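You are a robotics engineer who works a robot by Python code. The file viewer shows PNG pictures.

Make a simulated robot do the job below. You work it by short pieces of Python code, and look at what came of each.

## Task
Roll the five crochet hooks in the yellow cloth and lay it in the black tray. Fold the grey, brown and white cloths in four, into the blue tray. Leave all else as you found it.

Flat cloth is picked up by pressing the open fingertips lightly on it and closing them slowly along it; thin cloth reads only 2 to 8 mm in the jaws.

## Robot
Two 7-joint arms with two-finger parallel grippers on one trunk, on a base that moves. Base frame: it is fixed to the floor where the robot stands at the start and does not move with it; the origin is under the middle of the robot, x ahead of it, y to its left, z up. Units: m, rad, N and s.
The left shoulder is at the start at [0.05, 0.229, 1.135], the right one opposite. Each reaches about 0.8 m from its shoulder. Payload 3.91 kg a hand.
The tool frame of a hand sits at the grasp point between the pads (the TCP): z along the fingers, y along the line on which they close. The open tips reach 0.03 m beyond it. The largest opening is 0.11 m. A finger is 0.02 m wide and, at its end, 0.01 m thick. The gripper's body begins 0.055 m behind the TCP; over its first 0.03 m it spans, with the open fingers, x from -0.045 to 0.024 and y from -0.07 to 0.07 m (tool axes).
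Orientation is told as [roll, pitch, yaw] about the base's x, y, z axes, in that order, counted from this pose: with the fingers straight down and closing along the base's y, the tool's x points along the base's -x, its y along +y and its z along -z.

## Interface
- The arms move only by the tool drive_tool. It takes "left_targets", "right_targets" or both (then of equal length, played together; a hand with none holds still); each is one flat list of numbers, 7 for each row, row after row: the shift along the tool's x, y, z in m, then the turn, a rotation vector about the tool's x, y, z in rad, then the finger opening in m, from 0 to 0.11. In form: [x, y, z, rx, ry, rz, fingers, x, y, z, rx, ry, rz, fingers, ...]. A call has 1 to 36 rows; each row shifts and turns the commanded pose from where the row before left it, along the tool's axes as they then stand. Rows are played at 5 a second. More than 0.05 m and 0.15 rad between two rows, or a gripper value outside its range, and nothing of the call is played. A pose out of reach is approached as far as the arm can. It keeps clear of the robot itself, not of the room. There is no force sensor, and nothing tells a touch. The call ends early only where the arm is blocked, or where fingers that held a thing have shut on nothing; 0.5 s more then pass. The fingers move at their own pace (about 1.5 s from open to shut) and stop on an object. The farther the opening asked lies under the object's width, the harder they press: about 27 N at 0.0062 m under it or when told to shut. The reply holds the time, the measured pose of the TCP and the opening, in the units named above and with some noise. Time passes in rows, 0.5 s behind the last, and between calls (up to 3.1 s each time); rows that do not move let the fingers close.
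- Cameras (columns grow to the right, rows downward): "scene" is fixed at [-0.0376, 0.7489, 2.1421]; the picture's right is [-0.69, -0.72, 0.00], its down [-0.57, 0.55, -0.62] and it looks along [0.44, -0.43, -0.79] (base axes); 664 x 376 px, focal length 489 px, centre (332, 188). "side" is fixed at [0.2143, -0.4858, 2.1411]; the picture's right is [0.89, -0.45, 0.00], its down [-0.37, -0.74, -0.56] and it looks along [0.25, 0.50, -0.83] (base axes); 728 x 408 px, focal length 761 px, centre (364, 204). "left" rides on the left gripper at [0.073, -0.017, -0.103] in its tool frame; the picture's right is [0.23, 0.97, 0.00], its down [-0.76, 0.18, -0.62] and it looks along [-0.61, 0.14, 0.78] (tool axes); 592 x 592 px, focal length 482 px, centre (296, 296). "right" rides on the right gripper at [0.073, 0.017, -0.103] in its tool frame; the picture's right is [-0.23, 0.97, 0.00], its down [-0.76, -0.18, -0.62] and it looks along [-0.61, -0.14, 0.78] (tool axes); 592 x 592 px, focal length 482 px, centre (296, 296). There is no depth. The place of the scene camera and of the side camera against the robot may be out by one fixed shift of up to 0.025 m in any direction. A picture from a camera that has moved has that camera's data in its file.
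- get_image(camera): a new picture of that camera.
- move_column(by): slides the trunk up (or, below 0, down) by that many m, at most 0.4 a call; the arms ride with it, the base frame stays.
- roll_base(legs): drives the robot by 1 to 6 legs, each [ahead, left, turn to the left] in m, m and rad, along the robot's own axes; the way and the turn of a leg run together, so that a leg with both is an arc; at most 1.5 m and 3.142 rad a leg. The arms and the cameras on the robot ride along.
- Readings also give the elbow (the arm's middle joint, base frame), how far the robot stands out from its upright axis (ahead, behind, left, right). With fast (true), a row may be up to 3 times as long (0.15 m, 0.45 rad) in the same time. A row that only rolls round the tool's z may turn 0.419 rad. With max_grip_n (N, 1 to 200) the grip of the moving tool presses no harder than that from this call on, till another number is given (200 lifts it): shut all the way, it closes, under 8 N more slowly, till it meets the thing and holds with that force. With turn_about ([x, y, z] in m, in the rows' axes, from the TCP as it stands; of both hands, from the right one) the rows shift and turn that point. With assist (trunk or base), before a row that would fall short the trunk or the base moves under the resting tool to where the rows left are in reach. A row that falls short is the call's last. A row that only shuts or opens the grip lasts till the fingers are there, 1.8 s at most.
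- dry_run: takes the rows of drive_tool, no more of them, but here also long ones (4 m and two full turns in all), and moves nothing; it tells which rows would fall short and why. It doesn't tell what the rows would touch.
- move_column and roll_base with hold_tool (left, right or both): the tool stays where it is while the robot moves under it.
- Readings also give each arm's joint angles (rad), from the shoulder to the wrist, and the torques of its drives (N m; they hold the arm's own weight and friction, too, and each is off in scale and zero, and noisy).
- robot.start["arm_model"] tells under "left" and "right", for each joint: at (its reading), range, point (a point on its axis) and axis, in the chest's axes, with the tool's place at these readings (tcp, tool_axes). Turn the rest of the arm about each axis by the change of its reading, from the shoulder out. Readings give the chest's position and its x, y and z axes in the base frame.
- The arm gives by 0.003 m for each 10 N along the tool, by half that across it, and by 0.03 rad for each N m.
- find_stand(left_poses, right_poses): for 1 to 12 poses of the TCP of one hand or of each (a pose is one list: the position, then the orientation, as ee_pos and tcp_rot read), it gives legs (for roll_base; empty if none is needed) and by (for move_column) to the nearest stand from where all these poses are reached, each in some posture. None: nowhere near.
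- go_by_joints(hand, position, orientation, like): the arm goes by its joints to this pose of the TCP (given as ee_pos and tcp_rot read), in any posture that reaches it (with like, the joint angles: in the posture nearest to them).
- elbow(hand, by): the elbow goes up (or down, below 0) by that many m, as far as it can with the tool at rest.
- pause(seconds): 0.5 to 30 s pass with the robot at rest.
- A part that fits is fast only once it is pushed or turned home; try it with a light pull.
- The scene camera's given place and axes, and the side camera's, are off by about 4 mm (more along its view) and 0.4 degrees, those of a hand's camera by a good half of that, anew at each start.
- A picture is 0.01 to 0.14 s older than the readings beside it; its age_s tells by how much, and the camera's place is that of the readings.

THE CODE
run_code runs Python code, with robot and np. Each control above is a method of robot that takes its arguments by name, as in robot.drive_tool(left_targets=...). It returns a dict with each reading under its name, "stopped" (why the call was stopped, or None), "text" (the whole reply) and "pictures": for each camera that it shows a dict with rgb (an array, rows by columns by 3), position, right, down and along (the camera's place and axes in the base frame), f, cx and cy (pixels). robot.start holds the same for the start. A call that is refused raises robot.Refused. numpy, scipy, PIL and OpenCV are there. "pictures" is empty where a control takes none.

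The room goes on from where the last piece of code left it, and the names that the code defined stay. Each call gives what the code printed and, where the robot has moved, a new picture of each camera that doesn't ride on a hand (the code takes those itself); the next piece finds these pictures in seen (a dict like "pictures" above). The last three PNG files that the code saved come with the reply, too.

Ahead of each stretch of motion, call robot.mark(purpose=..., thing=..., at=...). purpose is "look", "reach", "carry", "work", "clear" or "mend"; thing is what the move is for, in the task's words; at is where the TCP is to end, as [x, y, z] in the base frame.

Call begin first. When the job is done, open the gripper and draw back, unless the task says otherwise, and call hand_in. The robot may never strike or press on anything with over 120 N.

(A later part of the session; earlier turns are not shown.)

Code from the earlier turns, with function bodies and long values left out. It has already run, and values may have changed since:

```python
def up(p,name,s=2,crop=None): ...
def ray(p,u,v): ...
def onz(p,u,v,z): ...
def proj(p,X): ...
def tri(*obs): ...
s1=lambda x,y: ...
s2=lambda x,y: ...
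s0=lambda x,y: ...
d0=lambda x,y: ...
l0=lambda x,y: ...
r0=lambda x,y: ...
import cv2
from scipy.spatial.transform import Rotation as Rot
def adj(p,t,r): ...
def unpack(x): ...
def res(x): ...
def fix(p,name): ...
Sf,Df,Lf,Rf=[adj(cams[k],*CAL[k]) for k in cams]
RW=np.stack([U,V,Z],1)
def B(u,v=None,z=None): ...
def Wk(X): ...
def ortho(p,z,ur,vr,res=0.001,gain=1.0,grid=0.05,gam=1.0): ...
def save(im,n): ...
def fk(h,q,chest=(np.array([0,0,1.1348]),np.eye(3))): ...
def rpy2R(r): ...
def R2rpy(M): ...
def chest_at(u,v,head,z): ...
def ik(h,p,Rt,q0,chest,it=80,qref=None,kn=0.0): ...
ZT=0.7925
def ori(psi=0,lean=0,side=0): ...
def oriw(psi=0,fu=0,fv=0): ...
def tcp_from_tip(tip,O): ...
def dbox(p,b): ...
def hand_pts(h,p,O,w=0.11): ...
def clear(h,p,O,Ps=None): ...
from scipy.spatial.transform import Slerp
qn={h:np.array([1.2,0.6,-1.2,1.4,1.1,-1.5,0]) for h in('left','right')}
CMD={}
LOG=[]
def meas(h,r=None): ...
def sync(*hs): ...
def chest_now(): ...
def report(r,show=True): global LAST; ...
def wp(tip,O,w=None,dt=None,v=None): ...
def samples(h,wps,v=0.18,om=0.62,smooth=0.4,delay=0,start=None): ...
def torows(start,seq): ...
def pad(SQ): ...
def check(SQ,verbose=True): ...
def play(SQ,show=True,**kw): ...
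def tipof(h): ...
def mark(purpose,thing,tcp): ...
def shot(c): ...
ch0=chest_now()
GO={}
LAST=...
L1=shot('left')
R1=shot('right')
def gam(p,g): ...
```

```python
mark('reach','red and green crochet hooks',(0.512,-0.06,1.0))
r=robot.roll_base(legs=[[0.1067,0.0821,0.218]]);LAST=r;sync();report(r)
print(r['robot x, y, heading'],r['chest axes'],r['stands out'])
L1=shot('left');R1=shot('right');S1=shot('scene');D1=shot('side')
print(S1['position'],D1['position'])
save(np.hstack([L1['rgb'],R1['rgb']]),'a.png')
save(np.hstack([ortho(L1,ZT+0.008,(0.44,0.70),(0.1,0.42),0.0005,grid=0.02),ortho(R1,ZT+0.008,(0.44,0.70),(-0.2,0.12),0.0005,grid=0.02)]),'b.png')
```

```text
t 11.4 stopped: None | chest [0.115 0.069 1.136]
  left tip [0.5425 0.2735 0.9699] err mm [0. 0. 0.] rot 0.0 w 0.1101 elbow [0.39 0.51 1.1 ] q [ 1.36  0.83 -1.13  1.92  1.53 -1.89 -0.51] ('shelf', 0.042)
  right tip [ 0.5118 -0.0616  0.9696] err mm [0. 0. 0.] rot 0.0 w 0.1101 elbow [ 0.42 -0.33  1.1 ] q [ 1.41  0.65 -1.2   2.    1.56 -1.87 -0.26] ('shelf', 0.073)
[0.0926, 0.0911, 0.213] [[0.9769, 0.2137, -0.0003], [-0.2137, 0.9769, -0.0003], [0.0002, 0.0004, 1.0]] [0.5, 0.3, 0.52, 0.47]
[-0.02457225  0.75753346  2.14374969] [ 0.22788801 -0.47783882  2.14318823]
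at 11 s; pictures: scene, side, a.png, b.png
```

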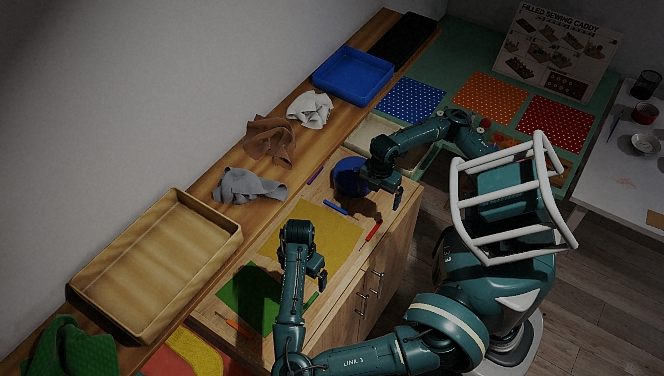

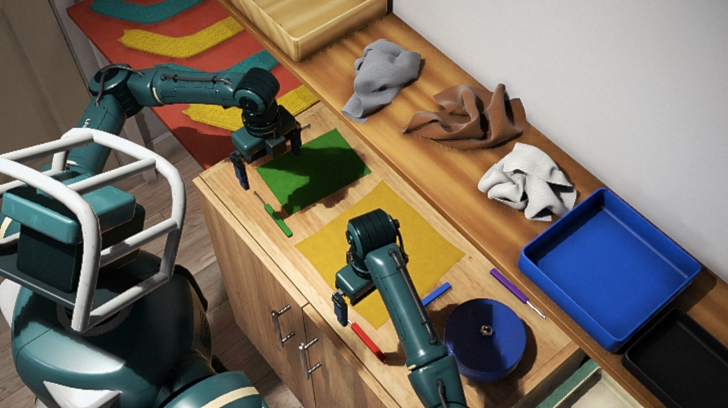

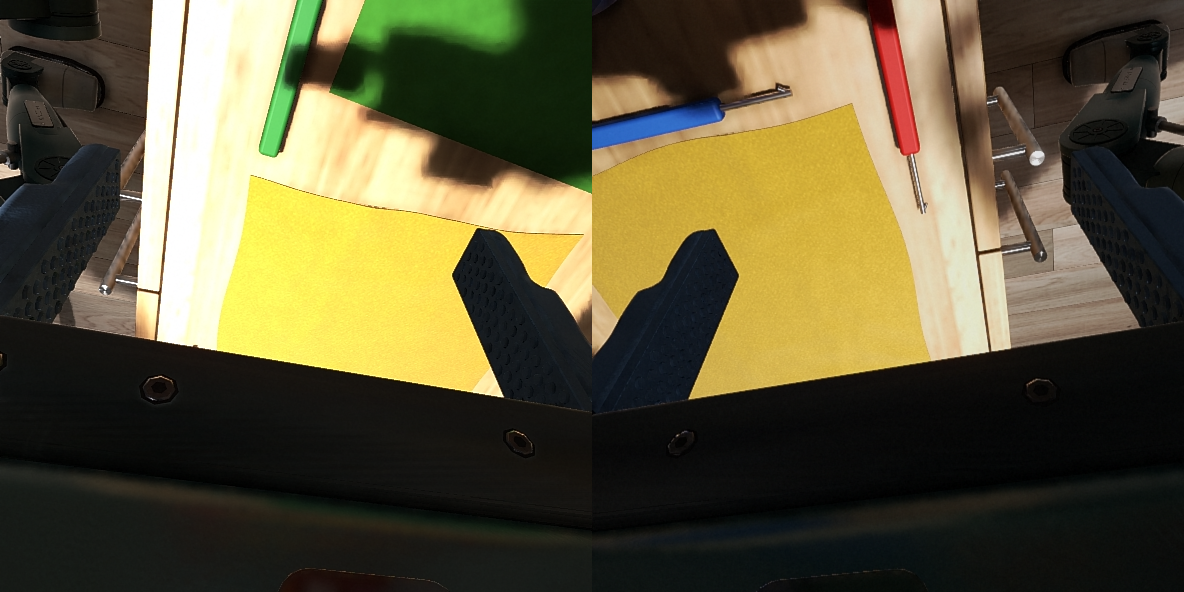

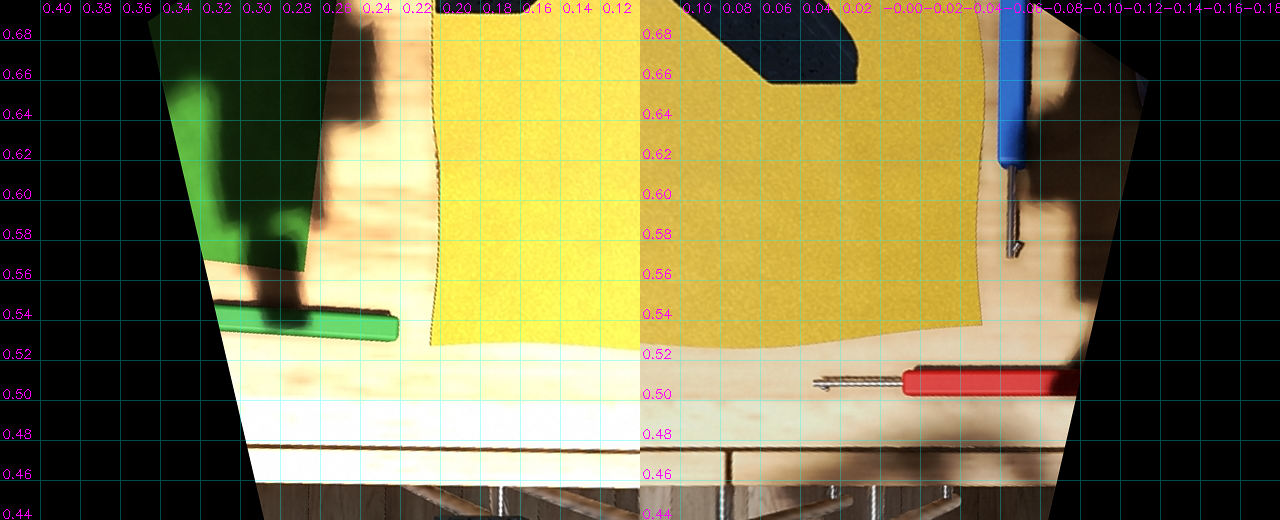

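```python
ZT=0.7925
SQ={'left':samples('left',[wp((0.5395,0.272,ZT+0.04),ori(-92.5),0.04),wp((0.5395,0.272,ZT+0.001),ori(-92.5),0.036,v=0.06)]),
    'right':samples('right',[wp((0.509,-0.06,ZT+0.04),ori(90),0.04),wp((0.509,-0.06,ZT+0.001),ori(90),0.036,v=0.06)])}
if check(SQ):
    mark('reach','red and green crochet hooks',SQ['right'][-1][0])
    tq0={h:LAST[h+'_joint torques'] for h in SQ}
    play(SQ)
    for h in SQ: print(tq0[h],LAST[h+'_joint torques'])
L2=shot('left');R2=shot('right')
def draw(p,X,col=(255,0,255),s=1,im=None,r=2):
    im=np.ascontiguousarray(p['rgb'].copy()) if im is None else im
    for q in proj(p,B(np.atleast_2d(X))): cv2.circle(im,(int(q[0]*s),int(q[1]*s)),r,col,-1)
    return im
def tips(h):
    p,O=meas(h);w=LAST[h+'_width']/2
    return p+np.array([[x,s*(w+t),0.03] for x in(-0.01,0.01) for s in(-1,1) for t in(0,0.01)])@O.T
im=np.hstack([draw(L2,tips('left'),r=1)[:420],draw(R2,tips('right'),r=1)[:420]]);save(cv2.resize(im,None,fx=1.5,fy=1.5,interpolation=cv2.INTER_CUBIC),'a.png')
```

```text
left 10 rows; max step 0.032 0.01 ikerr 0.0002 clear ('shelf', 0.042, 0) q [ 1.05  0.83 -1.32  1.87  1.2  -1.54 -0.61] | every row is in reach
right 10 rows; max step 0.032 0.001 ikerr 0.0002 clear ('tin', 0.059, 9) q [ 1.1   0.67 -1.42  1.93  1.18 -1.56 -0.33] | every row is in reach
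hands apart (0.233, 5)
t 13.7 stopped: None | chest [0.114 0.069 1.137]
   ["left joints allow a turn about the tool's z of: [2.443, -3.665]", "right joints allow a turn about the tool's z of: [3.665, -2.793]"]
  left tip [0.54   0.2714 0.7976] err mm [ 0.2 -0.7  4.1] rot 0.012 w 0.0354 elbow [0.37 0.52 1.04] q [ 1.12  0.84 -1.4   1.88  1.23 -1.5  -0.59] ('cab', 0.089)
  right tip [ 0.5098 -0.0591  0.799 ] err mm [0.5 0.9 5.5] rot 0.01 w 0.0362 elbow [ 0.4  -0.34  1.04] q [ 1.18  0.68 -1.5   1.94  1.21 -1.52 -0.31] ('tin', 0.064)
[11.94, 0.56, 5.67, 0.57, 0.04, 0.0, 0.03] [7.77, 2.11, 3.4, 1.24, 0.06, 0.2, 0.04]
[11.36, -0.43, 6.33, -0.88, 0.12, -0.12, 0.09] [7.68, -0.78, 3.15, -0.83, 0.13, 0.26, 0.02]
at 14 s; pictures: scene, side, a.png
```

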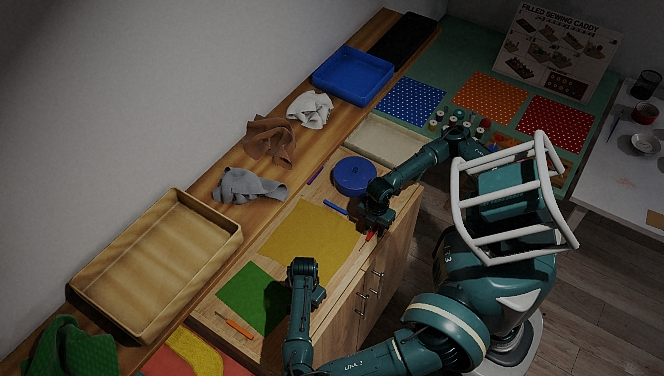

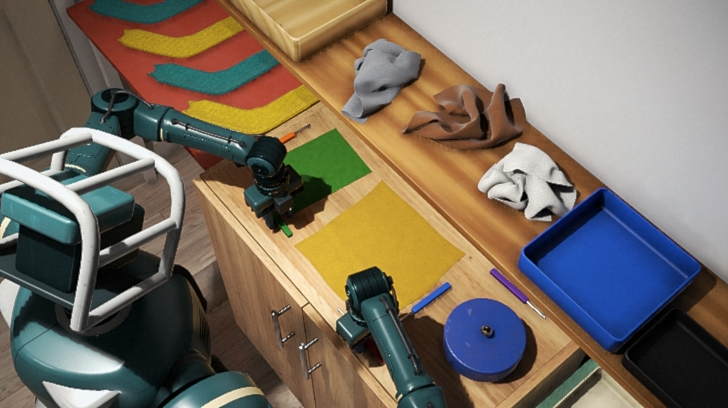

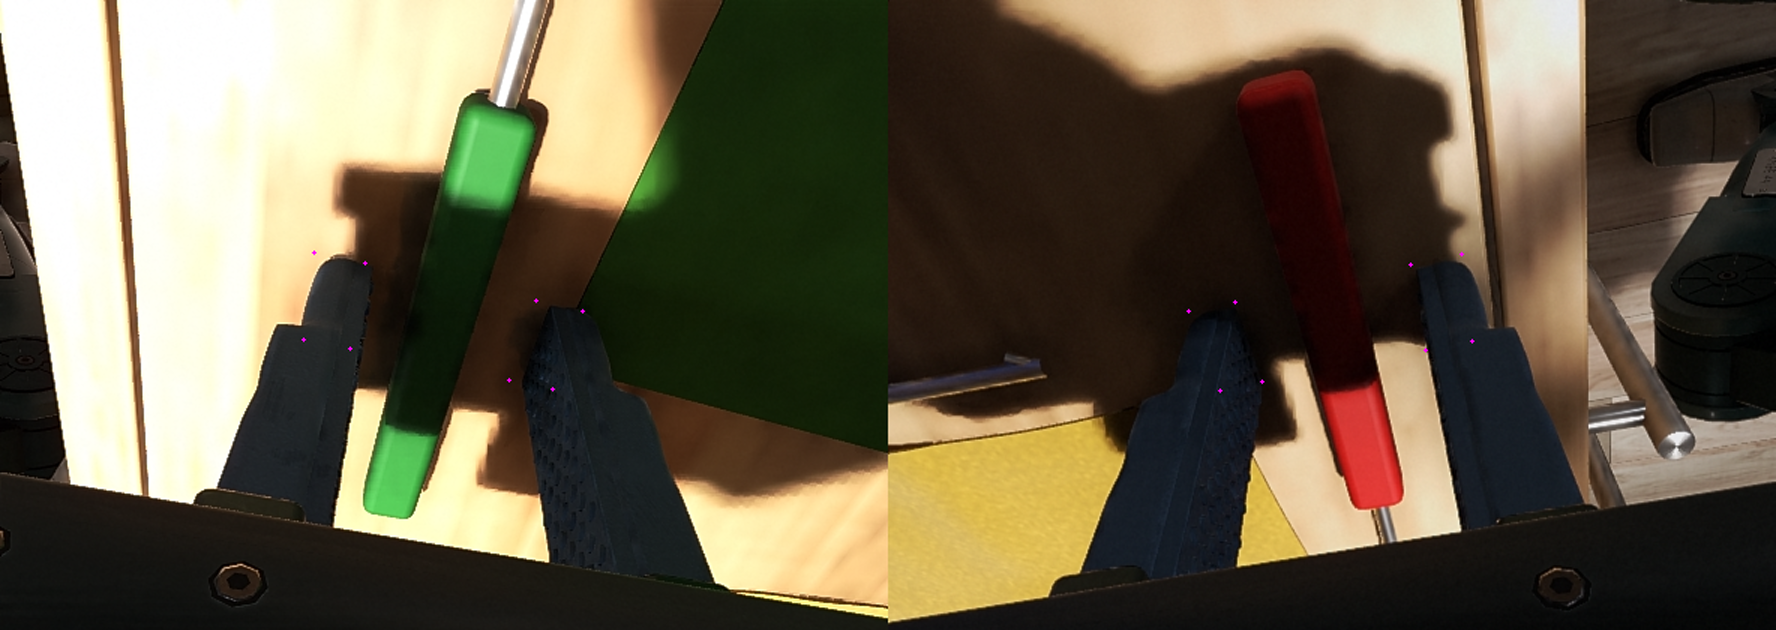

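```python
r=robot.get_image(camera='left');print(r['text']);
if 'left_ee_pos' in r: report(r)
for l in LOG: print(l['time'],l['left_joint torques'],l['right_joint torques'])
def jac(h,r=None):
    r=r or LAST
    x,T,Ps,Ax=fk(h,r[h+'_joint angles'],chest_now());return np.cross(Ax,x+0.03*T[:,2]-Ps)
for h in('left','right'): print(h,jac(h)[:,2].round(3))
```

```text
taken
4.2 [11.72, 0.8, 5.91, 0.15, 0.0, -0.02, 0.01] [9.58, 0.51, 2.56, -4.69, 0.12, -0.04, 0.04]
9.7 [11.5, 1.07, 5.74, 0.39, 0.06, -0.03, 0.03] [11.84, -0.92, 5.91, -0.9, 0.14, -0.21, -0.01]
11.4 [11.94, 0.56, 5.67, 0.57, 0.04, 0.0, 0.03] [11.36, -0.43, 6.33, -0.88, 0.12, -0.12, 0.09]
13.7 [7.77, 2.11, 3.4, 1.24, 0.06, 0.2, 0.04] [7.68, -0.78, 3.15, -0.83, 0.13, 0.26, 0.02]
left [ 0.376 -0.011  0.296  0.096 -0.003  0.001 -0.   ]
right [ 0.346 -0.039  0.289  0.101 -0.002  0.001 -0.   ]
at 14 s; pictures: none, as the robot has not moved
```

```python
ZH={'left':0.7978,'right':0.7992}
def still(h,w,n=1): p,O,_=CMD[h];return [(p,O,w)]*n
def at(tip,O,w): return (tcp_from_tip(tip,O),O,w)
Ol,Or=ori(-92.5),ori(90)
SQ={'left':[at((0.540,0.272,ZH['left']+0.0008),Ol,w) for w in(0.028,0.018,0.005,0.005)],
    'right':[at((0.509,-0.06,ZH['right']+0.0008),Or,w) for w in(0.028,0.018,0.005,0.005)]}
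mark('reach','red and green crochet hooks',SQ['right'][-1][0])
play(SQ)
```

```text
t 15.2 stopped: None | chest [0.115 0.069 1.136]
   ["left joints allow a turn about the tool's z of: [2.443, -3.665]", "right joints allow a turn about the tool's z of: [3.491, -2.793]"]
  left tip [0.5402 0.2721 0.7988] err mm [0.2 0.  0.2] rot 0.002 w 0.0122 elbow [0.37 0.52 1.04] q [ 1.13  0.84 -1.39  1.88  1.24 -1.51 -0.6 ] ('cab', 0.091)
  right tip [ 0.5089 -0.0596  0.8   ] err mm [-0.1  0.3 -0. ] rot 0.004 w 0.012 elbow [ 0.4  -0.34  1.04] q [ 1.18  0.68 -1.49  1.94  1.23 -1.52 -0.31] ('tin', 0.064)
at 15 s; pictures: scene, side
```

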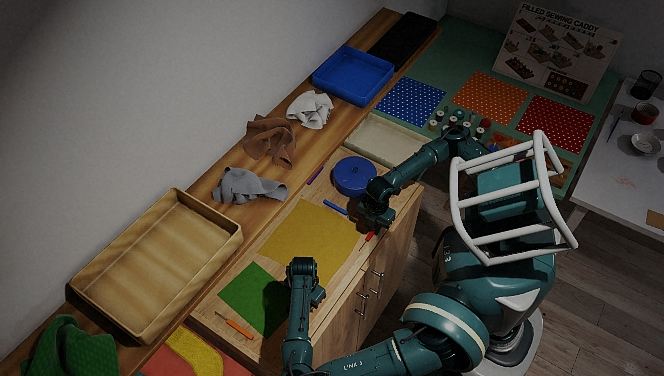

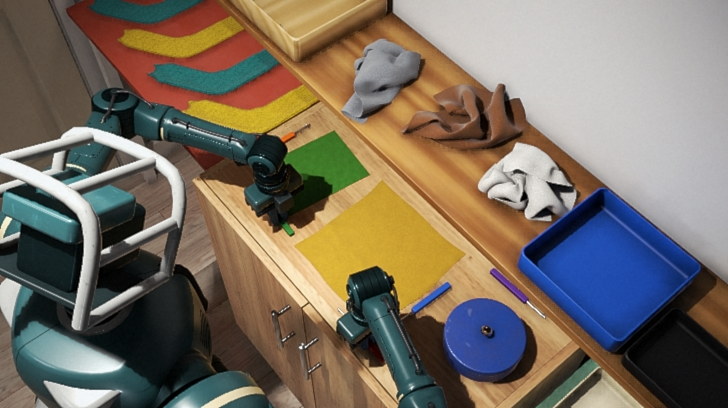

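```python
def report(r,show=True):
    global LAST
    LAST=r;LOG.append({k:v for k,v in r.items() if k!='pictures'})
    if not show: return
    print('t',r['time'],'stopped:',r['stopped'],'| chest',Wk(r['chest position']).round(3))
    ex=[l for l in r['text'].split('\n') if 'joints allow' not in l and not any(l.startswith(k) for k in('time','left_','right_','trunk travel','robot x','stands out','chest'))]
    if ex: print('  ',ex)
    for h in('left','right'):
        p,O=meas(h);c=CMD[h]
        q=np.array(r[h+'_joint angles']);Ps=fk(h,q,chest_now())[2]
        print(' ',h,'tip',(p+0.03*O[:,2]).round(4),'err',((p-c[0])*1e3).round(1),'rot',round(float(Rot.from_matrix(O@c[1].T).magnitude()),3),'w',r[h+'_width'],'elbow',Wk(r[h+'_elbow']).round(2),'q',q.round(2),'tq',r[h+'_joint torques'][:4],clear(h,p,O,Ps))
zr,zl=ZH['right'],ZH['left']
SQ={'right':samples('right',[wp((0.511,-0.058,zr+0.03),Or,v=0.1),wp((0.593,0.066,zr+0.03),Or),wp((0.593,0.066,zr+0.0035),Or,v=0.06)]),
    'left':samples('left',[wp((0.542,0.271,zl+0.03),Ol,v=0.1),wp((0.59,0.25,zl+0.03),ori(-90),v=0.06)])}
if check(SQ):
    mark('carry','red crochet hook',SQ['right'][-1][0]);play(SQ)
L2=shot('left');R2=shot('right');save(np.hstack([L2['rgb'],R2['rgb']])[:440],'a.png')
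```

```text
right 10 rows; max step 0.035 0.0 ikerr 0.0001 clear ('shelf', 0.038, 6) q [ 1.25  0.2  -1.48  1.37  1.26 -1.53 -0.41] | every row is in reach
left 10 rows; max step 0.013 0.01 ikerr 0.0001 clear ('shelf', 0.035, 7) q [ 1.21  0.7  -1.36  1.68  1.3  -1.57 -0.62] | every row is in reach
hands apart (0.085, 7)
t 17.5 stopped: None | chest [0.115 0.069 1.137]
  left tip [0.5902 0.2497 0.8276] err [ 0.1 -0.1 -0.2] rot 0.006 w 0.0122 elbow [0.4  0.48 1.05] q [ 1.22  0.71 -1.37  1.69  1.3  -1.56 -0.62] tq [12.71, 1.59, 6.12, 1.76] ('shelf', 0.036)
  right tip [0.5936 0.0669 0.803 ] err [0.6 0.8 0.3] rot 0.003 w 0.012 elbow [ 0.46 -0.2   1.04] q [ 1.25  0.2  -1.49  1.37  1.26 -1.52 -0.41] tq [13.89, -1.58, 6.31, 0.37] ('shelf', 0.051)
at 18 s; pictures: scene, side, a.png
```

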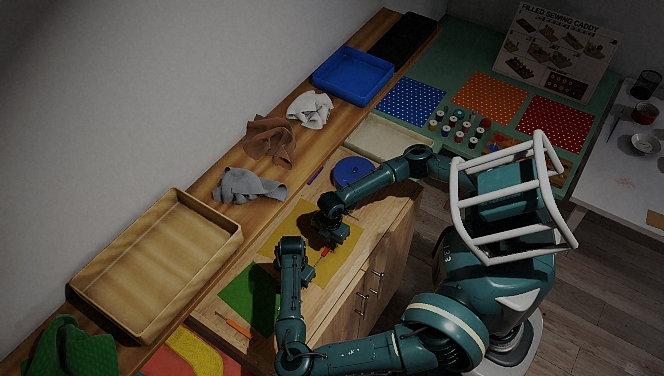

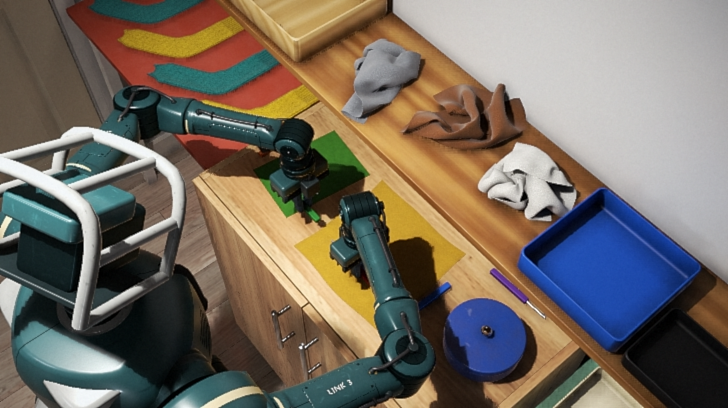

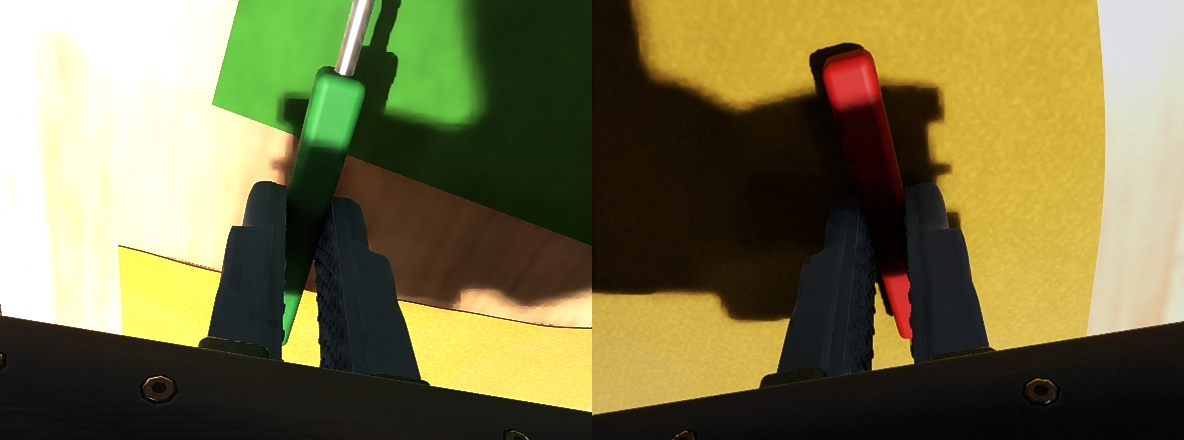

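```python
Ob=ori(0,15)
mark('clear','red crochet hook',CMD['right'][0])
play({'right':still('right',0.021)},show=False)
SQ={'right':samples('right',[wp((0.593,0.066,zr+0.027),Or,0.021,v=0.08),wp((0.63,-0.04,zr+0.027),ori(55,7),0.028),wp((0.668,-0.066,zr+0.025),Ob,0.028)]),
    'left':samples('left',[wp((0.615,0.08,zl+0.028),ori(-90),v=0.13),wp((0.621,0.0695,zl+0.02),ori(-90),v=0.05)],delay=1.2)}
if check(SQ):
    mark('reach','blue crochet hook',SQ['right'][-1][0]);play(SQ)
L2=shot('left');R2=shot('right');save(np.hstack([L2['rgb'],R2['rgb']])[:440],'a.png')
ZT=0.796
save(np.hstack([ortho(L2,0.806,(0.52,0.70),(-0.04,0.16),0.0003,grid=0.01),ortho(R2,0.806,(0.56,0.74),(-0.16,0.04),0.0003,grid=0.01)]),'b.png')
```

```text
right 17 rows; max step 0.022 0.118 ikerr 0.0002 clear ('shelf', 0.022, 6) q [ 1.16  0.53 -1.3   1.53  1.01 -1.46  0.96] | every row is in reach
left 17 rows; max step 0.024 0.0 ikerr 0.0001 clear ('shelf', 0.021, 13) q [ 1.26  0.15 -1.42  1.25  1.25 -1.57 -0.5 ] | left hand would fall short: row 13, 14, 15, 16 (row 13: the arm would meet the other arm; short by 0.023 m and 0.0 rad; the last pose is in reach with the trunk moved by -0.25 m; with assist the robot looks for a place from which the rows are in reach)
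hands apart (0.021, 16)
at 18 s; pictures: scene, side, a.png, b.png
```

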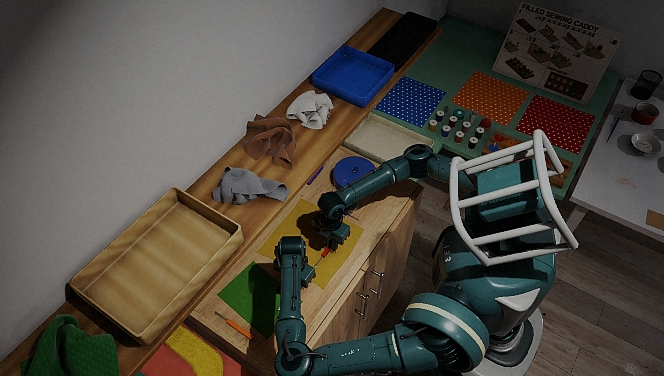

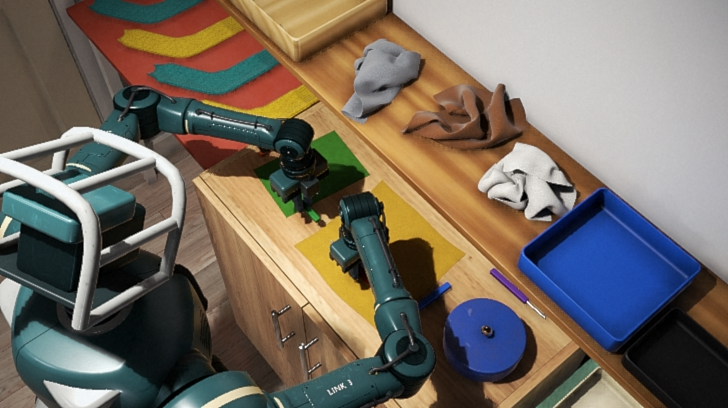

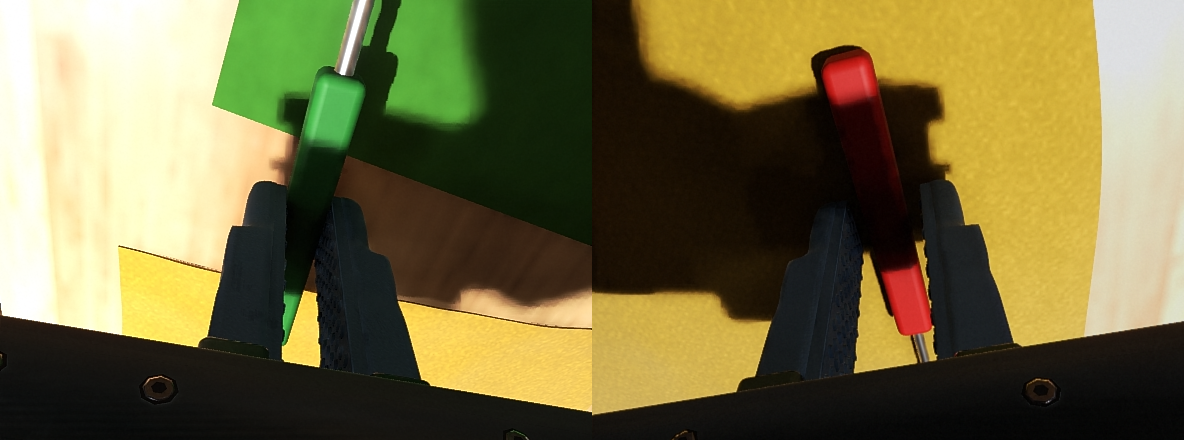

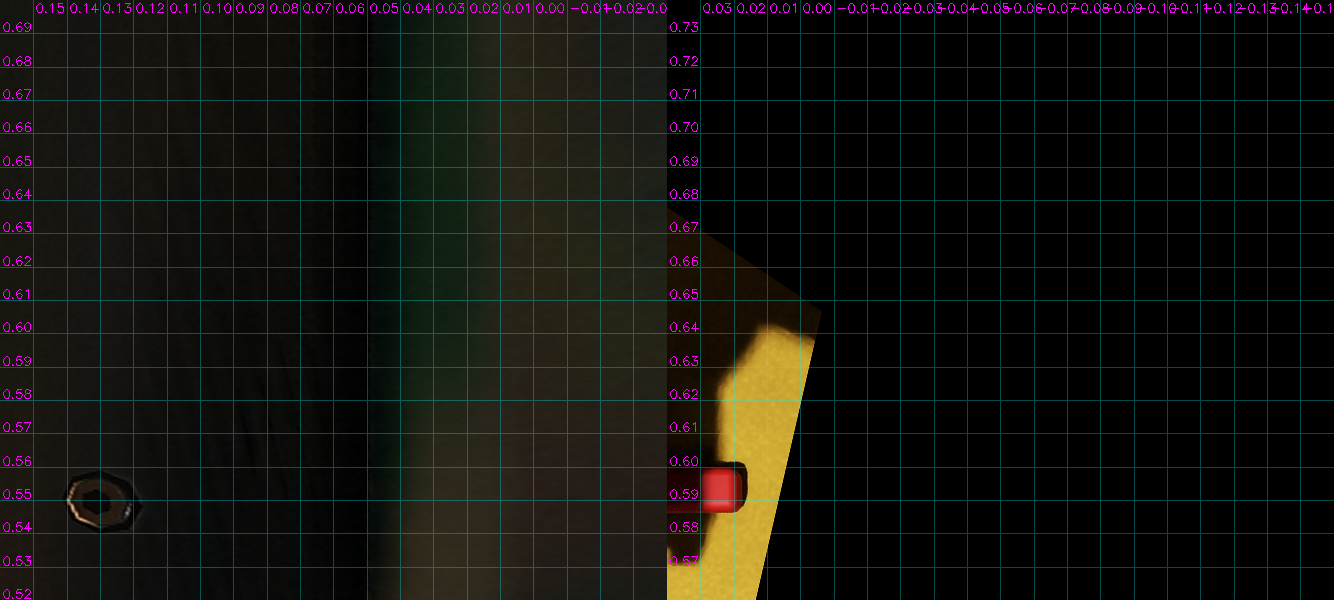

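```python
def check(SQ,verbose=True):
    SQ,n=pad(SQ);args={}
    for h,s in SQ.items():
        rows=torows(CMD[h],s);q=np.array(LAST[h+'_joint angles']);worst=('',9,0);em=0
        for i,(p,O,w) in enumerate(s):
            q,e,Ps=ik(h,B(p),RW@O,q,chest_now(),it=30);em=max(em,e);k,d=clear(h,p,O,Ps)
            if d<worst[1]: worst=(k,d,i)
        args[h+'_targets']=[float(x) for x in rows[:36].ravel()]
        st=(np.linalg.norm(rows[:,:3],axis=1).max(),np.linalg.norm(rows[:,3:6],axis=1).max())
        if verbose: print(h,n,'rows; step',np.round(st,3),'ikerr',round(em,4),'clear',worst,'q',q.round(2))
        if worst[1]<MINCLR or st[0]>0.05 or st[1]>0.15: args['bad']=1
    bad=args.pop('bad',0)
    dr=robot.dry_run(**args)['text']
    A={h:SQ.get(h,[CMD[h]]*n) for h in('left','right')};dm=(9,0)
    for i in range(n):
        X1,r1=hand_pts('left',*A['left'][i][:2]);X2,r2=hand_pts('right',*A['right'][i][:2])
        d=(np.linalg.norm(X1[:,None]-X2[None],axis=-1)-r1[:,None]-r2[None]).min()
        if d<dm[0]: dm=(round(float(d),3),i)
    if verbose: print('hands apart',dm,'|',dr)
    return ('fall short' not in dr) and not bad
MINCLR=0.008
SQ={'right':samples('right',[wp((0.593,0.066,zr+0.027),Or,0.021,v=0.08),wp((0.63,-0.05,zr+0.027),ori(55,7),0.028),wp((0.668,-0.072,zr+0.025),Ob,0.028)]),
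    'left':samples('left',[wp((0.615,0.085,zl+0.028),ori(-90),v=0.13),wp((0.621,0.072,zl+0.02),ori(-90),v=0.05)],delay=1.2)}
if check(SQ):
    mark('reach','blue crochet hook',SQ['right'][-1][0]);play(SQ)
    L2=shot('left');R2=shot('right');save(np.hstack([L2['rgb'],R2['rgb']])[:440],'a.png')
    save(np.hstack([ortho(L2,0.808,(0.52,0.70),(-0.04,0.16),0.0003,grid=0.01),ortho(R2,0.806,(0.56,0.74),(-0.16,0.04),0.0003,grid=0.01)]),'b.png')
```

```text
right 17 rows; step [0.024 0.118] ikerr 0.0002 clear ('shelf', 0.022, 6) q [ 1.16  0.54 -1.3   1.54  1.01 -1.45  0.95]
left 17 rows; step [0.024 0.   ] ikerr 0.0001 clear ('shelf', 0.021, 13) q [ 1.26  0.16 -1.42  1.25  1.25 -1.57 -0.5 ]
hands apart (0.029, 16) | every row is in reach
t 21.8 stopped: None | chest [0.115 0.069 1.135]
  left tip [0.6212 0.072  0.818 ] err [ 0.1 -0.   0.2] rot 0.005 w 0.0122 elbow [0.46 0.33 1.04] q [ 1.26  0.16 -1.42  1.26  1.24 -1.57 -0.5 ] tq [14.34, -1.0, 5.47, 2.21] ('shelf', 0.024)
  right tip [ 0.6686 -0.0722  0.8239] err [ 0.6 -0.2 -0.3] rot 0.002 w 0.027 elbow [ 0.42 -0.3   1.03] q [ 1.17  0.55 -1.31  1.54  1.02 -1.45  0.95] tq [13.41, -0.68, 6.56, 0.54] ('shelf', 0.029)
at 22 s; pictures: scene, side, a.png, b.png
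```

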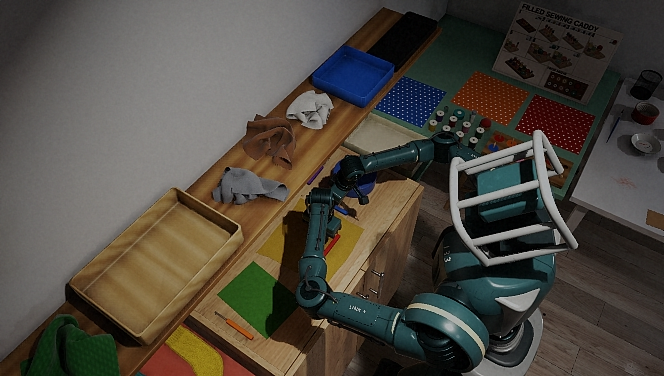

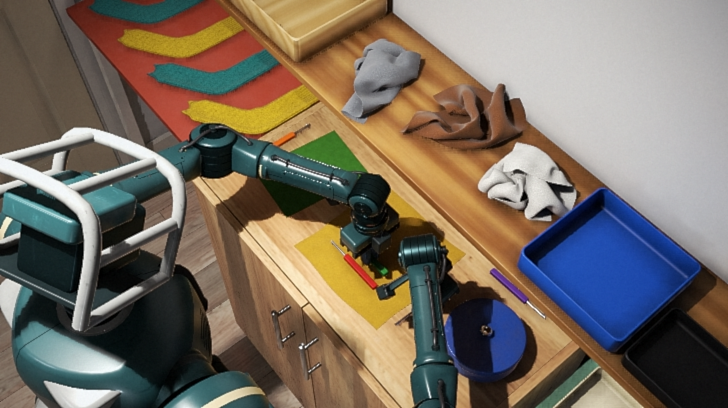

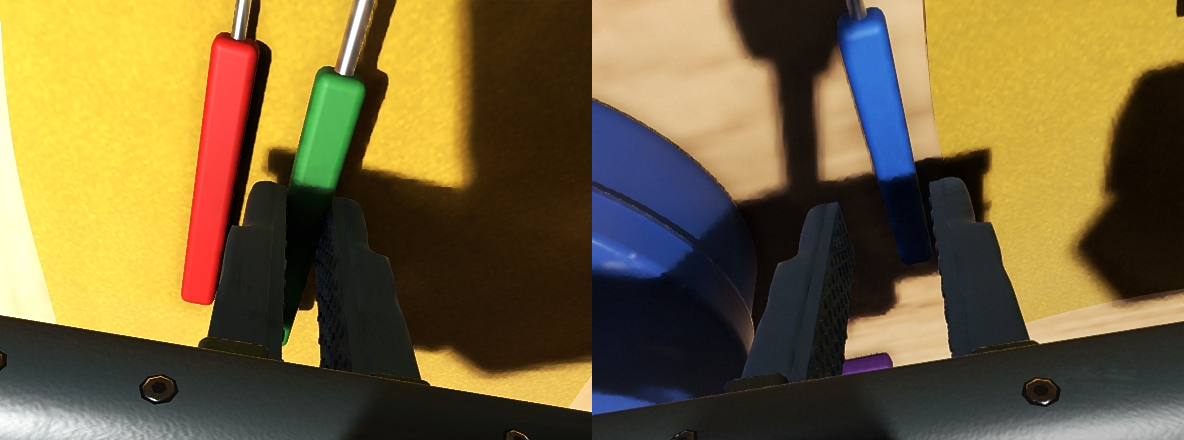

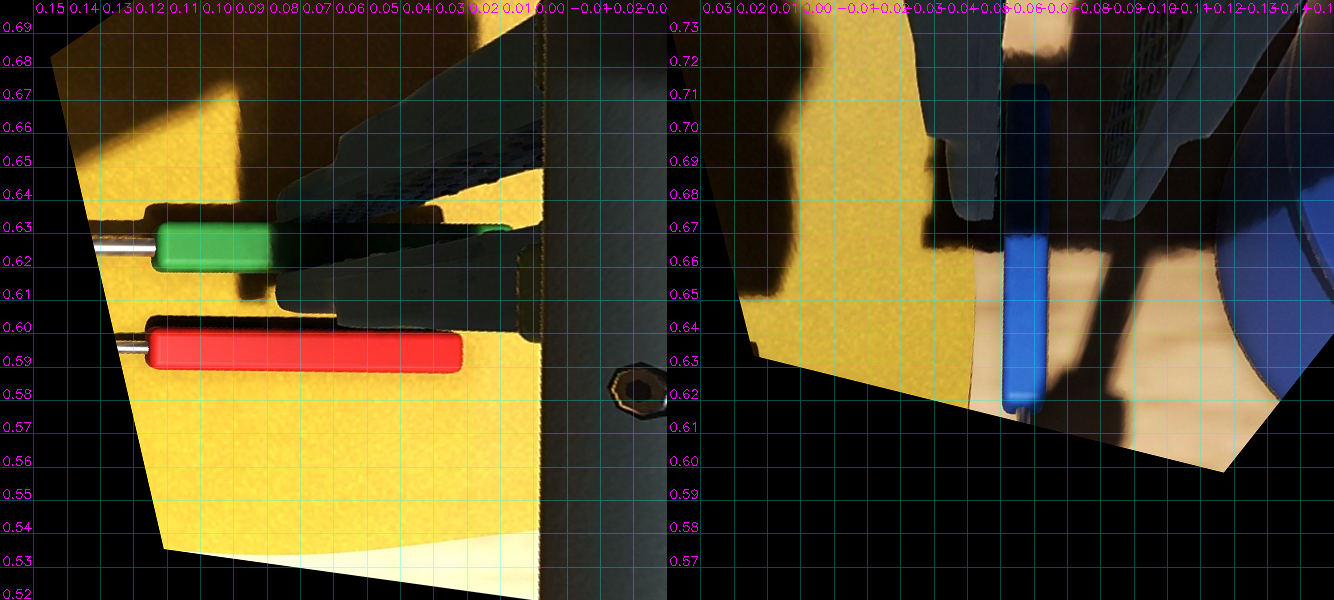

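```python
SQ={'right':samples('right',[wp((0.666,-0.0675,zr+0.016),Ob,0.023,v=0.04),wp((0.666,-0.0675,zr+0.0043),Ob,0.023,v=0.04)]),
    'left':samples('left',[wp((0.6205,0.071,zl+0.0035),ori(-90),v=0.04)])}
SQ,_=pad(SQ)
SQ['right']+=[SQ['right'][-1][:2]+(0.005,)]*2;SQ['left']+=[SQ['left'][-1][:2]+(0.018,)]*2
if check(SQ):
    mark('carry','green crochet hook',SQ['left'][-1][0]);play(SQ)
    L2=shot('left');R2=shot('right');save(np.hstack([L2['rgb'],R2['rgb']])[:440],'a.png')
```

```text
right 7 rows; step [0.007 0.   ] ikerr 0.0001 clear ('shelf', 0.031, 0) q [ 1.14  0.53 -1.33  1.52  0.99 -1.42  0.96]
left 7 rows; step [0.006 0.   ] ikerr 0.0 clear ('shelf', 0.025, 0) q [ 1.24  0.15 -1.43  1.23  1.23 -1.54 -0.5 ]
hands apart (0.024, 6) | every row is in reach
t 23.8 stopped: None | chest [0.115 0.069 1.135]
  left tip [0.6207 0.0706 0.8016] err [ 0.3 -0.3  0.3] rot 0.006 w 0.0181 elbow [0.46 0.32 1.04] q [ 1.23  0.15 -1.43  1.23  1.23 -1.54 -0.51] tq [14.37, -1.13, 5.37, 2.13] ('shelf', 0.038)
  right tip [ 0.666  -0.0669  0.8037] err [-0.   0.6  0.2] rot 0.003 w 0.012 elbow [ 0.42 -0.3   1.02] q [ 1.14  0.53 -1.32  1.52  0.99 -1.42  0.96] tq [14.09, -0.32, 6.5, 1.07] ('tin', 0.039)
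at 24 s; pictures: scene, side, a.png
```

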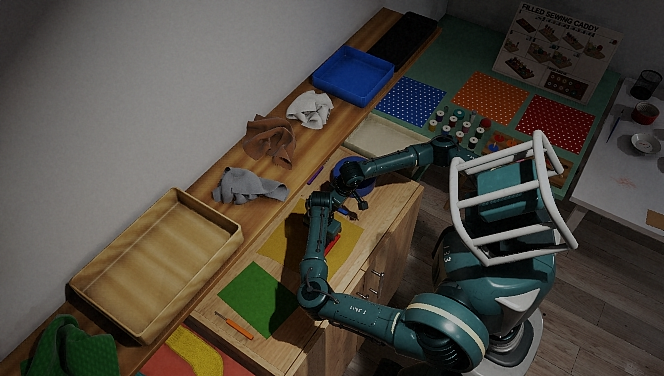

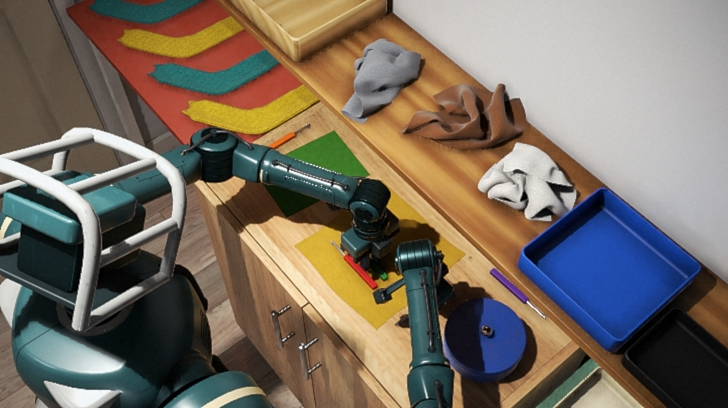

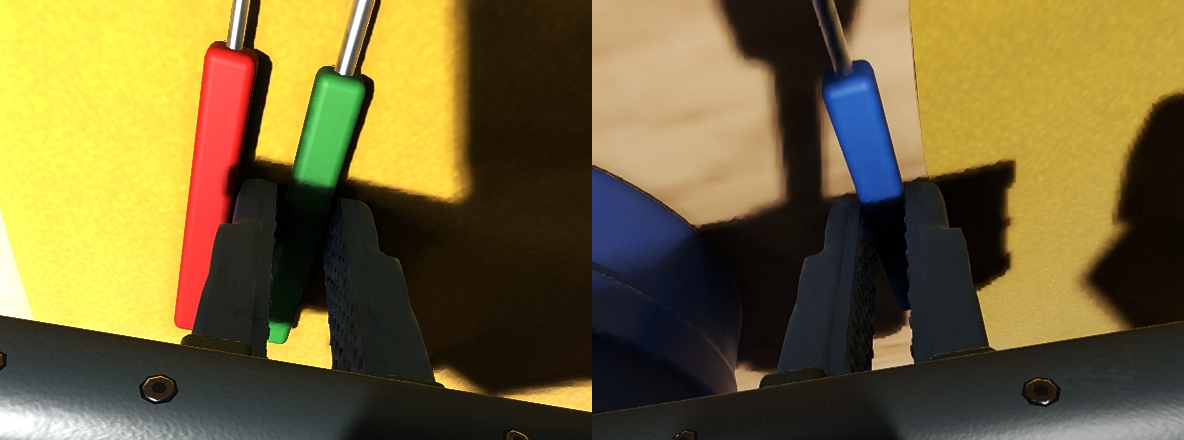

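```python
Ob2=ori(90,15);Oo=ori(0,15)
SQ={'left':samples('left',[wp((0.6195,0.071,zl+0.024),ori(-90),0.018,v=0.06),wp((0.625,0.27,zl+0.03),ori(-45,8),0.034),wp((0.659,0.441,zl+0.027),Oo,0.034)]),
    'right':samples('right',[wp((0.664,-0.0675,zr+0.028),Ob,v=0.06),wp((0.625,0.015,zr+0.03),ori(45,15)),wp((0.607,0.09,zr+0.026),Ob2)],delay=0.3)}
if check(SQ):
    mark('carry','blue crochet hook',SQ['right'][-1][0]);play(SQ)
    L2=shot('left');R2=shot('right');save(np.hstack([L2['rgb'],R2['rgb']])[:440],'a.png')
    save(np.hstack([ortho(L2,0.806,(0.57,0.75),(0.34,0.54),0.0003,grid=0.01),ortho(R2,0.810,(0.52,0.70),(-0.0,0.2),0.0003,grid=0.01)]),'b.png')
```

```text
left 19 rows; step [0.03 0.12] ikerr 0.0001 clear ('shelf', 0.021, 3) q [ 1.04  1.02 -1.13  1.52  1.19 -1.3   0.46]
right 19 rows; step [0.013 0.118] ikerr 0.0002 clear ('shelf', 0.031, 18) q [ 1.24  0.27 -1.4   1.4   1.36 -1.36 -0.49]
hands apart (0.024, 0) | every row is in reach
t 28.2 stopped: None | chest [0.115 0.069 1.136]
  left tip [0.6588 0.4409 0.8247] err [-0.1  0.  -0.1] rot 0.005 w 0.0341 elbow [0.32 0.55 1.05] q [ 1.04  1.02 -1.13  1.52  1.2  -1.3   0.46] tq [11.65, 3.56, 6.37, 1.72] ('shelf', 0.034)
  right tip [0.6064 0.0906 0.8257] err [-0.6  0.5  0.5] rot 0.004 w 0.012 elbow [ 0.45 -0.23  1.04] q [ 1.23  0.27 -1.39  1.4   1.35 -1.36 -0.49] tq [14.53, -1.2, 6.69, 1.03] ('shelf', 0.031)
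Traceback (most recent call last):
  File "code19", line 8, in <module>
    save(np.hstack([ortho(L2,0.806,(0.57,0.75),(0.34,0.54),0.0003,grid=0.01),ortho(R2,0.810,(0.52,0.70),(-0.0,0.2),0.0003,grid=0.01)]),'b.png')
         ~~~~~~~~~^^^^^^^^^^^^^^^^^^^^^^^^^^^^^^^^^^^^^^^^^^^^^^^^^^^^^^^^^^^^^^^^^^^^^^^^^^^^^^^^^^^^^^^^^^^^^^^^^^^^^^^^^^^^^^^^^^^^
ValueError: all the input array dimensions except for the concatenation axis must match exactly, but along dimension 0, the array at index 0 has size 601 and the array at index 1 has size 600
at 28 s; pictures: scene, side, a.png
```

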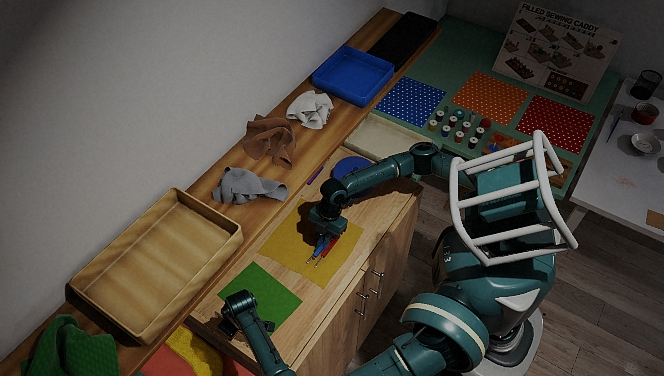

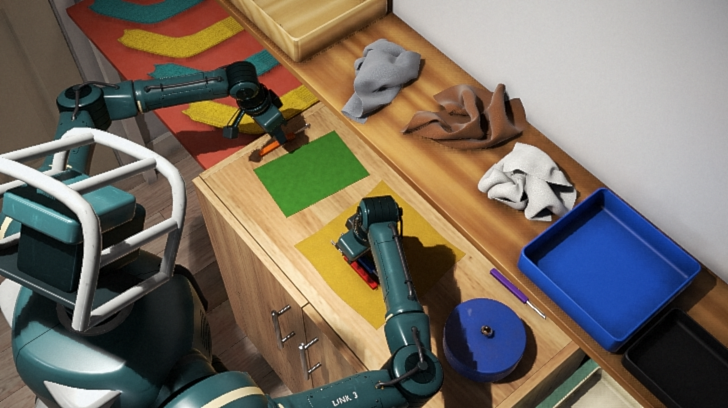

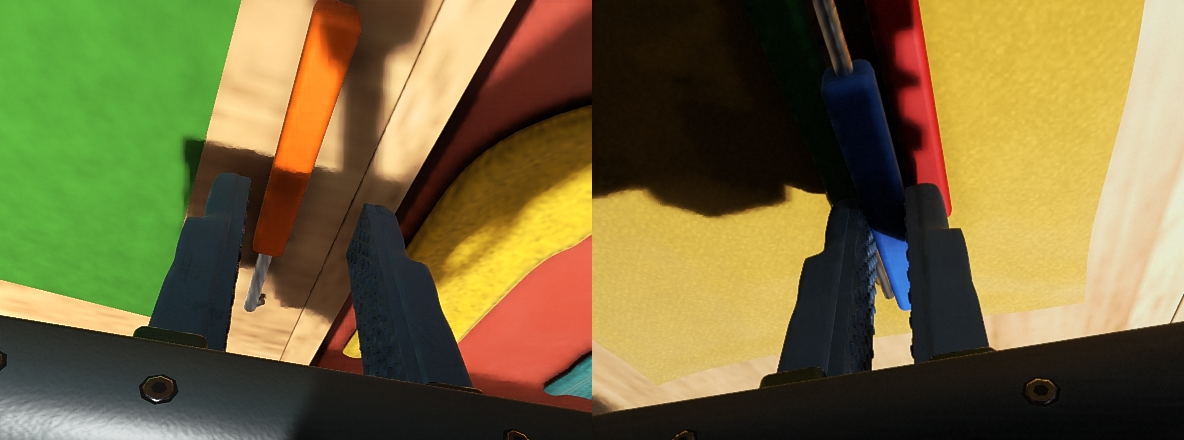

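```python
def hs(*ims):
    H=max(i.shape[0] for i in ims);return np.hstack([np.pad(i,((0,H-i.shape[0]),(0,4),(0,0))) for i in ims])
def vs(*ims):
    H=max(i.shape[1] for i in ims);return np.vstack([np.pad(i,((0,4),(0,H-i.shape[1]),(0,0))) for i in ims])
save(hs(ortho(L2,0.806,(0.57,0.75),(0.36,0.52),0.0003,grid=0.01),ortho(R2,0.810,(0.52,0.70),(-0.0,0.2),0.0003,grid=0.01,gam=0.5)),'b.png')
```

```text
at 28 s; pictures: b.png
```

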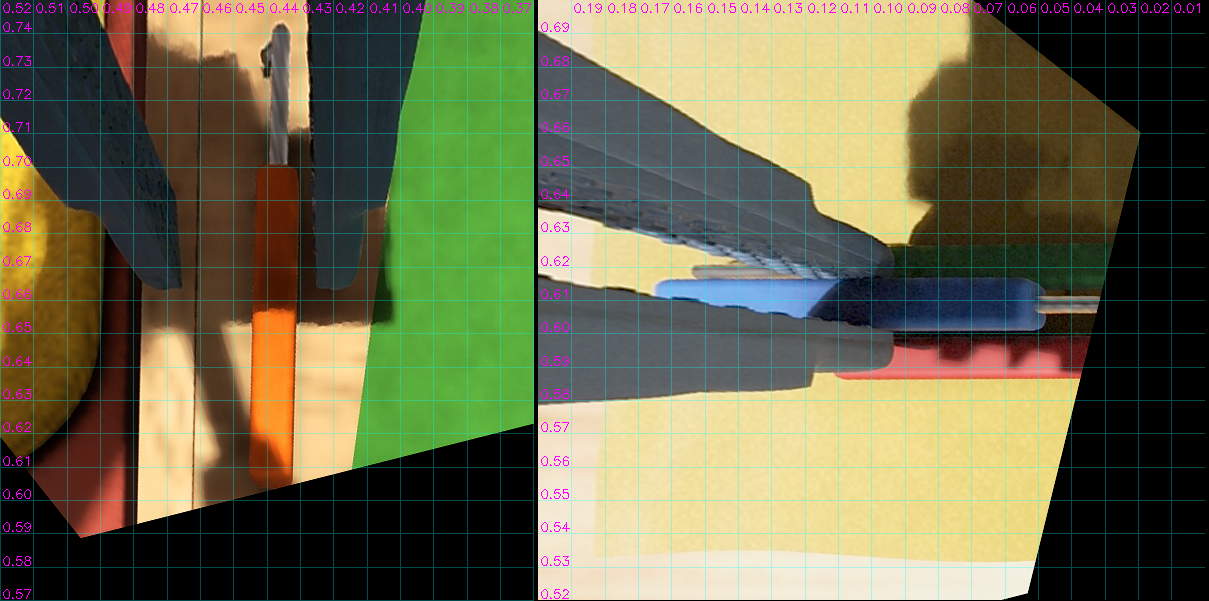

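```python
Oo=ori(-1,15)
SQ={'left':samples('left',[wp((0.654,0.4455,zl+0.017),Oo,0.028,v=0.04),wp((0.654,0.4455,zl+0.0043),Oo,0.026,v=0.04)]),
    'right':samples('right',[wp((0.6066,0.09,zr+0.0155),Ob2,v=0.03)])}
SQ,_=pad(SQ)
SQ['left']+=[SQ['left'][-1][:2]+(0.005,)]*2;SQ['right']+=[SQ['right'][-1][:2]+(0.020,)]*2
if check(SQ):
    mark('carry','blue crochet hook',SQ['right'][-1][0]);play(SQ)
    L2=shot('left');R2=shot('right');save(np.hstack([L2['rgb'],gam(R2,0.7)['rgb']])[:440],'a.png')
# plan for the purple hook
for psi,le,si in[(125,-25,-6),(120,-25,-6),(120,-22,-7),(125,-22,-6),(130,-25,-4)]:
    O=ori(psi,le,si);p=tcp_from_tip((0.803,-0.135,zr+0.006),O)
    q,e,Ps=ik('right',B(p),RW@O,np.array(LAST['right_joint angles']),chest_now())
    c=np.array([[x,s*(0.006+t),0.0] for x in(-0.01,0.01) for s in(-1,1) for t in(0,0.01)])@O.T
    print(psi,le,si,q.round(2),round(e,4),Wk(Ps[3]).round(3),Wk(Ps[5]).round(3),clear('right',p,O,Ps),c[:,2].round(4))
```

```text
left 8 rows; step [0.006 0.006] ikerr 0.0 clear ('shelf', 0.036, 0) q [ 1.    1.03 -1.15  1.51  1.18 -1.24  0.44]
right 8 rows; step [0.004 0.   ] ikerr 0.0 clear ('shelf', 0.032, 0) q [ 1.21  0.27 -1.4   1.39  1.34 -1.35 -0.5 ]
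hands apart (0.26, 0) | every row is in reach
t 30.0 stopped: None | chest [0.114 0.069 1.136]
  left tip [0.6557 0.4435 0.8104] err [ 1.4 -1.8  8.2] rot 0.012 w 0.0056 elbow [0.32 0.56 1.05] q [ 1.    1.03 -1.13  1.52  1.19 -1.24  0.44] tq [4.74, 4.41, 0.91, -0.39] ('shelf', 0.05)
  right tip [0.6061 0.0901 0.8147] err [-0.6 -0.1 -0.1] rot 0.006 w 0.02 elbow [ 0.45 -0.22  1.03] q [ 1.21  0.27 -1.39  1.39  1.34 -1.35 -0.5 ] tq [14.55, -1.21, 6.58, 0.82] ('shelf', 0.041)
125 -25 -6 [ 1.37  0.18 -1.65  0.67  1.08 -1.22 -1.57] 0.0001 [ 0.466 -0.197  1.071] [ 0.731 -0.072  1.003] ('tin', 0.017) [-0.0037 -0.0027 -0.0048 -0.0057  0.0048  0.0057  0.0037  0.0027]
120 -25 -6 [ 1.36  0.13 -1.65  0.59  1.09 -1.24 -1.52] 0.0002 [ 0.467 -0.181  1.071] [ 0.737 -0.066  1.003] ('tin', 0.021) [-0.0037 -0.0027 -0.0048 -0.0057  0.0048  0.0057  0.0037  0.0027]
120 -22 -7 [ 1.36  0.15 -1.61  0.6   1.12 -1.23 -1.55] 0.0002 [ 0.466 -0.189  1.071] [ 0.739 -0.078  1.008] ('tin', 0.021) [-0.0031 -0.0019 -0.0044 -0.0056  0.0044  0.0056  0.0031  0.0019]
125 -22 -6 [ 1.36  0.17 -1.61  0.63  1.12 -1.22 -1.63] 0.0 [ 0.466 -0.194  1.071] [ 0.737 -0.081  1.008] ('tin', 0.02) [-0.0032 -0.0022 -0.0043 -0.0053  0.0043  0.0053  0.0032  0.0022]
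130 -25 -4 [ 1.37  0.18 -1.65  0.67  1.09 -1.21 -1.65] 0.0 [ 0.466 -0.197  1.072] [ 0.732 -0.074  1.004] ('tin', 0.019) [-0.0038 -0.0032 -0.0046 -0.0052  0.0046  0.0052  0.0038  0.0032]
at 30 s; pictures: scene, side, a.png
```

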